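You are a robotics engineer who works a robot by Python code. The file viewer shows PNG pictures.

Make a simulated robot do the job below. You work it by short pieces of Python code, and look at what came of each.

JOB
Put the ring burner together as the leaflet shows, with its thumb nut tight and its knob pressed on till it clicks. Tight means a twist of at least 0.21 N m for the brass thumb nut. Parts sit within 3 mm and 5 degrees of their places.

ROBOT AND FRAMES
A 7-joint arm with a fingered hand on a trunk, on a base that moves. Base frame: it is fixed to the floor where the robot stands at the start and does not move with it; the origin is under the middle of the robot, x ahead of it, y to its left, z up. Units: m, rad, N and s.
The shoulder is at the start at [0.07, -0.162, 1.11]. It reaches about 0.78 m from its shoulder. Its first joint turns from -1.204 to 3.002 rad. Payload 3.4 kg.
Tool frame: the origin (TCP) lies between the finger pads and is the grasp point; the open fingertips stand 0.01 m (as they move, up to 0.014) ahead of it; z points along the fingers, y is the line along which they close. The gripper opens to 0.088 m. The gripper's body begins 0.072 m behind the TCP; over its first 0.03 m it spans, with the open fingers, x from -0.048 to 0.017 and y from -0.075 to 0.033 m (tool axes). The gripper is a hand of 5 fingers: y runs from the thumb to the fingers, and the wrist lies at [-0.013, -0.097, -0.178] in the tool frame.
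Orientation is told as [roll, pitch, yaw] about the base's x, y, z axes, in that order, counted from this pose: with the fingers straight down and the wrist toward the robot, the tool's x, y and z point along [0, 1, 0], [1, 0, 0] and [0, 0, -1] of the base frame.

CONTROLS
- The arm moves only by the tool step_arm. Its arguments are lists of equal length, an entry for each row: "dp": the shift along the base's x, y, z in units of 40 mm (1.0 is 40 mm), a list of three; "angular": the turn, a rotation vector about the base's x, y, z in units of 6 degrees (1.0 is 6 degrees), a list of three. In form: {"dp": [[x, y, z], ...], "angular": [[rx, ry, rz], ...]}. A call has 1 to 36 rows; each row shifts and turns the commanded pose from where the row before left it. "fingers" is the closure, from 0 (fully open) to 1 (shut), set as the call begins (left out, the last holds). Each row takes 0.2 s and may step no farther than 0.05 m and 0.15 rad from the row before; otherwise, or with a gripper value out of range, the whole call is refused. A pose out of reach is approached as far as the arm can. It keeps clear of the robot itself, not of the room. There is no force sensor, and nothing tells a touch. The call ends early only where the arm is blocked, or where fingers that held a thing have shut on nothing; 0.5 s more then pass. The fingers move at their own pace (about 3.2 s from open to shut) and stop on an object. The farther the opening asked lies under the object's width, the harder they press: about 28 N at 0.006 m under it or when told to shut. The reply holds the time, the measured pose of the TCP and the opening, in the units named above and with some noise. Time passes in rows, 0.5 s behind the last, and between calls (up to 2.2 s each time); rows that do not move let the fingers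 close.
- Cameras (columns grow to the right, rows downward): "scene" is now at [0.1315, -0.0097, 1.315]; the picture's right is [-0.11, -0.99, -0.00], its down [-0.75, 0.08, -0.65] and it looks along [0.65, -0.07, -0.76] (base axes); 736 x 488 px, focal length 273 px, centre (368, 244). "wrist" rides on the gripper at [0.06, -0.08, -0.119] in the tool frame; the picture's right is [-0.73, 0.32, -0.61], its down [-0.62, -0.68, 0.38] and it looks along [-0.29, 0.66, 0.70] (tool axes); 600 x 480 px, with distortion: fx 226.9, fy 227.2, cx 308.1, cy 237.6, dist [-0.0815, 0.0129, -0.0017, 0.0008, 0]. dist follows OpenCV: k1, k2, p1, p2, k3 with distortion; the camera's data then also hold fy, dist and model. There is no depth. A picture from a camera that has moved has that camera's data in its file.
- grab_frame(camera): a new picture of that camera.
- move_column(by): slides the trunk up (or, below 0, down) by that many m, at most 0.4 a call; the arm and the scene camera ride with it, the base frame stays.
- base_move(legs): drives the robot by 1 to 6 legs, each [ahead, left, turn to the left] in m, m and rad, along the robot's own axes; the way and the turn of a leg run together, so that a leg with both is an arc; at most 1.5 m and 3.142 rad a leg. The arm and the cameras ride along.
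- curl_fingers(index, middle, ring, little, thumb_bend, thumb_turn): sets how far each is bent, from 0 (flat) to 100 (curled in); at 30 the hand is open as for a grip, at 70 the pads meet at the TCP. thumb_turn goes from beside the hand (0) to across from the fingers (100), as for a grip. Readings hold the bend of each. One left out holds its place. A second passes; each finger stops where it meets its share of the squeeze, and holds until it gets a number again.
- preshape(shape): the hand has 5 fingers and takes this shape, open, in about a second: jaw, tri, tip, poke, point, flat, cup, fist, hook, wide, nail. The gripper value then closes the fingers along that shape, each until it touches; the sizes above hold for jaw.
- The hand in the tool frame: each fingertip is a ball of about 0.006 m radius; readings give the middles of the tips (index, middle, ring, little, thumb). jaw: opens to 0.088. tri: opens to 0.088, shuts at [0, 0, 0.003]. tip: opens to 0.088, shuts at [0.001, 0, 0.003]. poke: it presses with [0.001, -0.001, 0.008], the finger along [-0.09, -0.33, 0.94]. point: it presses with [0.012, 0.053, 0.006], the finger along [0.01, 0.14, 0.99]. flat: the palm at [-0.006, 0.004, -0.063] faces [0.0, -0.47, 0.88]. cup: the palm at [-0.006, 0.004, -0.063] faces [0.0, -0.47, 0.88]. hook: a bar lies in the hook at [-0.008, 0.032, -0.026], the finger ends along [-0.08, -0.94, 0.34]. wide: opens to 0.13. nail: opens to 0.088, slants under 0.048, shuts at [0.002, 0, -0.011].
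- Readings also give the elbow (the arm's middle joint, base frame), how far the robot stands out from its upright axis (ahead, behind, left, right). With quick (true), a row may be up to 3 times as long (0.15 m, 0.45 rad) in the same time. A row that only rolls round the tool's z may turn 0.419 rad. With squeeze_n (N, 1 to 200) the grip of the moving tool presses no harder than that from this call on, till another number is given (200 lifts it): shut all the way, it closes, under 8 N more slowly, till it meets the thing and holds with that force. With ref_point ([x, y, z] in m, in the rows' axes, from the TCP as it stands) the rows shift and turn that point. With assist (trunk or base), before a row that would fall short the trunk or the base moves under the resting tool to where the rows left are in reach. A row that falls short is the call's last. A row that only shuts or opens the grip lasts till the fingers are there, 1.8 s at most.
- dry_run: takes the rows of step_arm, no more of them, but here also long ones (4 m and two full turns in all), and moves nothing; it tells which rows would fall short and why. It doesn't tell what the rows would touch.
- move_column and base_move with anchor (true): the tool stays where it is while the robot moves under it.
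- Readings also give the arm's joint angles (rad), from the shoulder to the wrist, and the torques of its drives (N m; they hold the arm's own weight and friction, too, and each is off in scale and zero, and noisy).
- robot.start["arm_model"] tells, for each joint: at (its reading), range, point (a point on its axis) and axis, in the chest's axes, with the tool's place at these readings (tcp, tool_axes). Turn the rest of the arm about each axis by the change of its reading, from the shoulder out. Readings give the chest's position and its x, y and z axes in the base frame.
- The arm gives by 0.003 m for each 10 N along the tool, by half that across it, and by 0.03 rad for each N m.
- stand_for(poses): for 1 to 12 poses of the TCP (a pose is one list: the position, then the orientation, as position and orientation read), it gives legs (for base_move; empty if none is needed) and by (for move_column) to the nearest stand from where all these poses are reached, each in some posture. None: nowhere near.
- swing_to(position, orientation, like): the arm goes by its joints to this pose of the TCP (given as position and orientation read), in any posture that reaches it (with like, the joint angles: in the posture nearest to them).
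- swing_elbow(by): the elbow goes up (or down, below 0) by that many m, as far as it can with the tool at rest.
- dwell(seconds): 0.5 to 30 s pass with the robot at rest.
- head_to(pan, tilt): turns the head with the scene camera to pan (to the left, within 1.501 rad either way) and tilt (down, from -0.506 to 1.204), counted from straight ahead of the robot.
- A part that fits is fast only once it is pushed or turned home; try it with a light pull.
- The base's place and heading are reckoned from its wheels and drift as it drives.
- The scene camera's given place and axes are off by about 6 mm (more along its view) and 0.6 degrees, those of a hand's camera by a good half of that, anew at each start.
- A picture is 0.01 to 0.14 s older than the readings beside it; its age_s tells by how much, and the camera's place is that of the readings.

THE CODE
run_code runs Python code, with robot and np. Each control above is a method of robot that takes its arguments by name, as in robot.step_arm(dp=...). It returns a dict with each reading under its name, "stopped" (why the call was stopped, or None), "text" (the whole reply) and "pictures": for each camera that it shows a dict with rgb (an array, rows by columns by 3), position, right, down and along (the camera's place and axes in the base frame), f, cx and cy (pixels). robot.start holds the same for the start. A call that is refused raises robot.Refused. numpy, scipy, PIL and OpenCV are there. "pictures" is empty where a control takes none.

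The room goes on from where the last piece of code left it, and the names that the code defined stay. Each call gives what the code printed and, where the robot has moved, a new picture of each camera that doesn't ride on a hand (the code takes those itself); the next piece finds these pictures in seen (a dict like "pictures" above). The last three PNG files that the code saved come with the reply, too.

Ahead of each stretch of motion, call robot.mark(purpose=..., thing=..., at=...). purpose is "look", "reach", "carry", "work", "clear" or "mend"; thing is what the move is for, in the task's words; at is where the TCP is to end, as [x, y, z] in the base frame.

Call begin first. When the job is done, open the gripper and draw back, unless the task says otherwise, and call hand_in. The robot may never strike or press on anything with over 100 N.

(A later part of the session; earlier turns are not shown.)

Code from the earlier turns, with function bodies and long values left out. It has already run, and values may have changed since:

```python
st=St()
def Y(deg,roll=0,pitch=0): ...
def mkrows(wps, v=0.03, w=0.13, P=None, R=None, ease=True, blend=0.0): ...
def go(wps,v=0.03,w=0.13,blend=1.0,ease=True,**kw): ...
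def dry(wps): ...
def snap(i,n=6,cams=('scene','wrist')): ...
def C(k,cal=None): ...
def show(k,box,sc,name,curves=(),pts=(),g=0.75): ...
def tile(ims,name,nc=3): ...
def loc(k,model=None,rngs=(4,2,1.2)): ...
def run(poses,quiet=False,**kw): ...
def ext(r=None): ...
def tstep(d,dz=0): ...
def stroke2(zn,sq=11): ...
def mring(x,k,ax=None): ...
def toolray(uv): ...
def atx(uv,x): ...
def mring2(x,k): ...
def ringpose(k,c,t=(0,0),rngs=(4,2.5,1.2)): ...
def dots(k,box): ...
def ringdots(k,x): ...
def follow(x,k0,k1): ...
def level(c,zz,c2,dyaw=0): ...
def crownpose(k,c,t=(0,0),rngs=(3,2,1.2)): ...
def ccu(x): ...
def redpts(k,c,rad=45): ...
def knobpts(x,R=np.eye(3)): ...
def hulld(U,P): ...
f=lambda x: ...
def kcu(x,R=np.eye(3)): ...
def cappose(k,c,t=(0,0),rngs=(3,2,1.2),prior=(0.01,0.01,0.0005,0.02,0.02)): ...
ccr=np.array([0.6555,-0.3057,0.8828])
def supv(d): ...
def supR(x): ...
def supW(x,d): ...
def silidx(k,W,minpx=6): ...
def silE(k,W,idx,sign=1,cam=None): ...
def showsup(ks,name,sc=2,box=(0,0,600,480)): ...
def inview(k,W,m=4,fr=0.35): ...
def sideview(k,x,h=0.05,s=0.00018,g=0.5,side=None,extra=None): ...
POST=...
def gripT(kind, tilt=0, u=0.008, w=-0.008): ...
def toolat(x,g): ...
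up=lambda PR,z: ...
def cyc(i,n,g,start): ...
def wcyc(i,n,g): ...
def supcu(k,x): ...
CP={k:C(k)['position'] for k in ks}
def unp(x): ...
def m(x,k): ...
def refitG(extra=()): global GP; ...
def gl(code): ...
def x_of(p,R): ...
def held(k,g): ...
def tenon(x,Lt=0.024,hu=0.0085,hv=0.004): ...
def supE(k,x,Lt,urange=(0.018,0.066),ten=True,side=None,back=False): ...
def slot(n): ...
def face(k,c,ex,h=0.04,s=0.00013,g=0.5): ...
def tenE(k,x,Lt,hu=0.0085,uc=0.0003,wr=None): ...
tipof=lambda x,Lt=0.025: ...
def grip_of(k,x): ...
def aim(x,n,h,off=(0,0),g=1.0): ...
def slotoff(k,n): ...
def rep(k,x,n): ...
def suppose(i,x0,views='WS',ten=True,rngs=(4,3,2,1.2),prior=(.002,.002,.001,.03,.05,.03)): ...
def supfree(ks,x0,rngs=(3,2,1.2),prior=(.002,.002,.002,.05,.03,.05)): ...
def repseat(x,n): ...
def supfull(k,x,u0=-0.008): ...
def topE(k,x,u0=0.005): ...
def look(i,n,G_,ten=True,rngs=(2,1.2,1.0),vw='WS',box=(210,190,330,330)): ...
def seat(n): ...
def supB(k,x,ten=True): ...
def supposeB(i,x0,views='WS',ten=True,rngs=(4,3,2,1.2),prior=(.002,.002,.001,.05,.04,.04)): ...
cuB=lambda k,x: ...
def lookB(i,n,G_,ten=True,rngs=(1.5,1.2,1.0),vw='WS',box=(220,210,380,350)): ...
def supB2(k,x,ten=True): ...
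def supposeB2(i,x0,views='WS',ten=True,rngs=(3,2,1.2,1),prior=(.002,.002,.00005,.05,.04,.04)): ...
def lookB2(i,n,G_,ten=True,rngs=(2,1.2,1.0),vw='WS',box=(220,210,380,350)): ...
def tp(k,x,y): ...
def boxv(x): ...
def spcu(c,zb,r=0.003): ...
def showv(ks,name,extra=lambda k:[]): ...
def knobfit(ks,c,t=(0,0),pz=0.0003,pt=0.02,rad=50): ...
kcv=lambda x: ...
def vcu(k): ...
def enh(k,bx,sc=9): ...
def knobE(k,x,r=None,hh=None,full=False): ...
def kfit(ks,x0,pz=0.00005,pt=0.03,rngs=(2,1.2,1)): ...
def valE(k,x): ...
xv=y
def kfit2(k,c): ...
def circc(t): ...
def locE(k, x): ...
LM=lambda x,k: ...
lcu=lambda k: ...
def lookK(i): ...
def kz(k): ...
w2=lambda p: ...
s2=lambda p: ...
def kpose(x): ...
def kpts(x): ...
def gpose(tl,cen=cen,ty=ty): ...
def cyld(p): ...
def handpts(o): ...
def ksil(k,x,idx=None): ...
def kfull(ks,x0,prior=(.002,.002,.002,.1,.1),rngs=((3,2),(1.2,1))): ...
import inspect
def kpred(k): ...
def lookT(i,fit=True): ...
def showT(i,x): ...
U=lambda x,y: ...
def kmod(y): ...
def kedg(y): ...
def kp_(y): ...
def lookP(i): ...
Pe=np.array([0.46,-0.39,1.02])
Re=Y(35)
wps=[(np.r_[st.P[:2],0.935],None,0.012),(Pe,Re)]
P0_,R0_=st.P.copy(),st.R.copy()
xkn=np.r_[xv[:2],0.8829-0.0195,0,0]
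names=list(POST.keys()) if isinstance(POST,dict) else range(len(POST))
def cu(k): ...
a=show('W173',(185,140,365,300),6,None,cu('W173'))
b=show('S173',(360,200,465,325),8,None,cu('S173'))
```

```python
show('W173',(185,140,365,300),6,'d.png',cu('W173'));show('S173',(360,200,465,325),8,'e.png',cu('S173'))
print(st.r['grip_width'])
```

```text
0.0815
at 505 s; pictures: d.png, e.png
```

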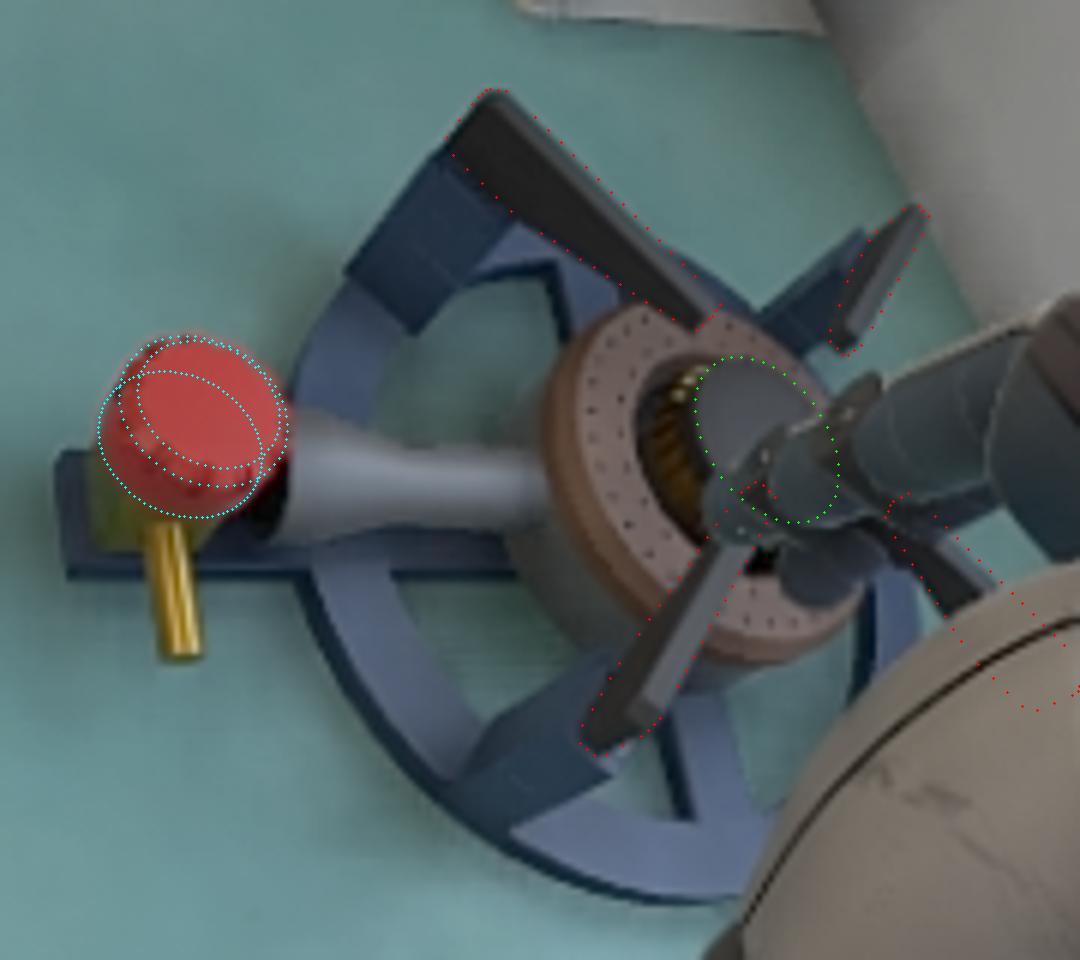

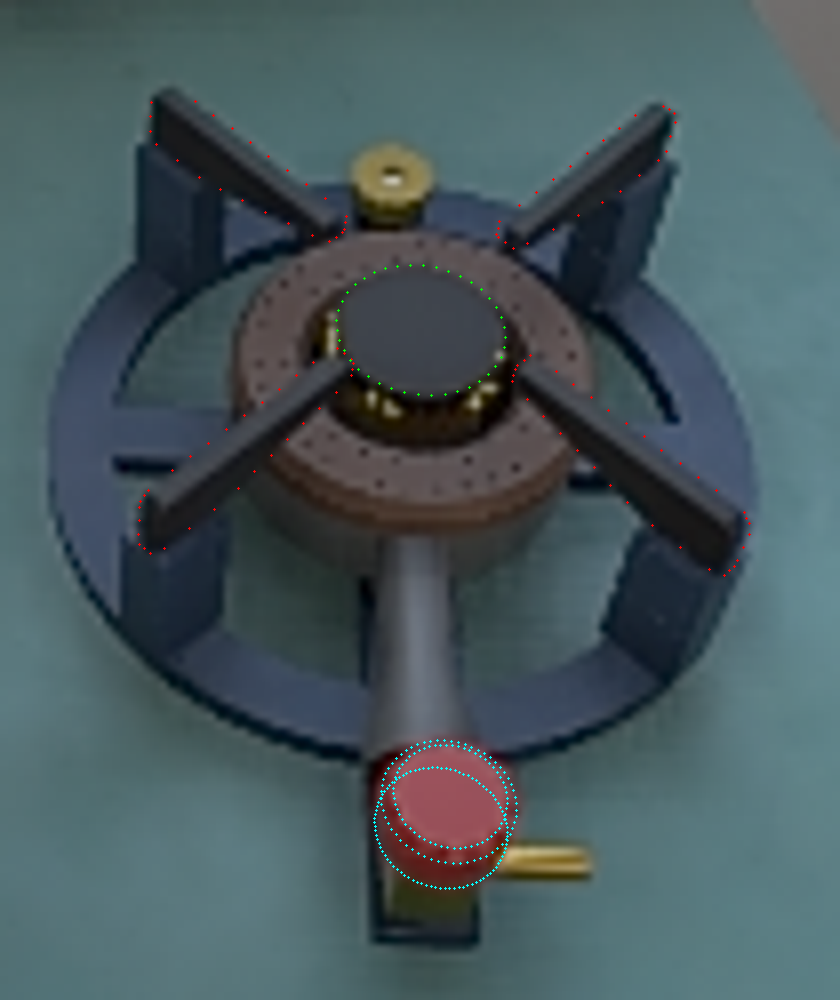

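Request:
hand_in()

```text
Handed in.
```

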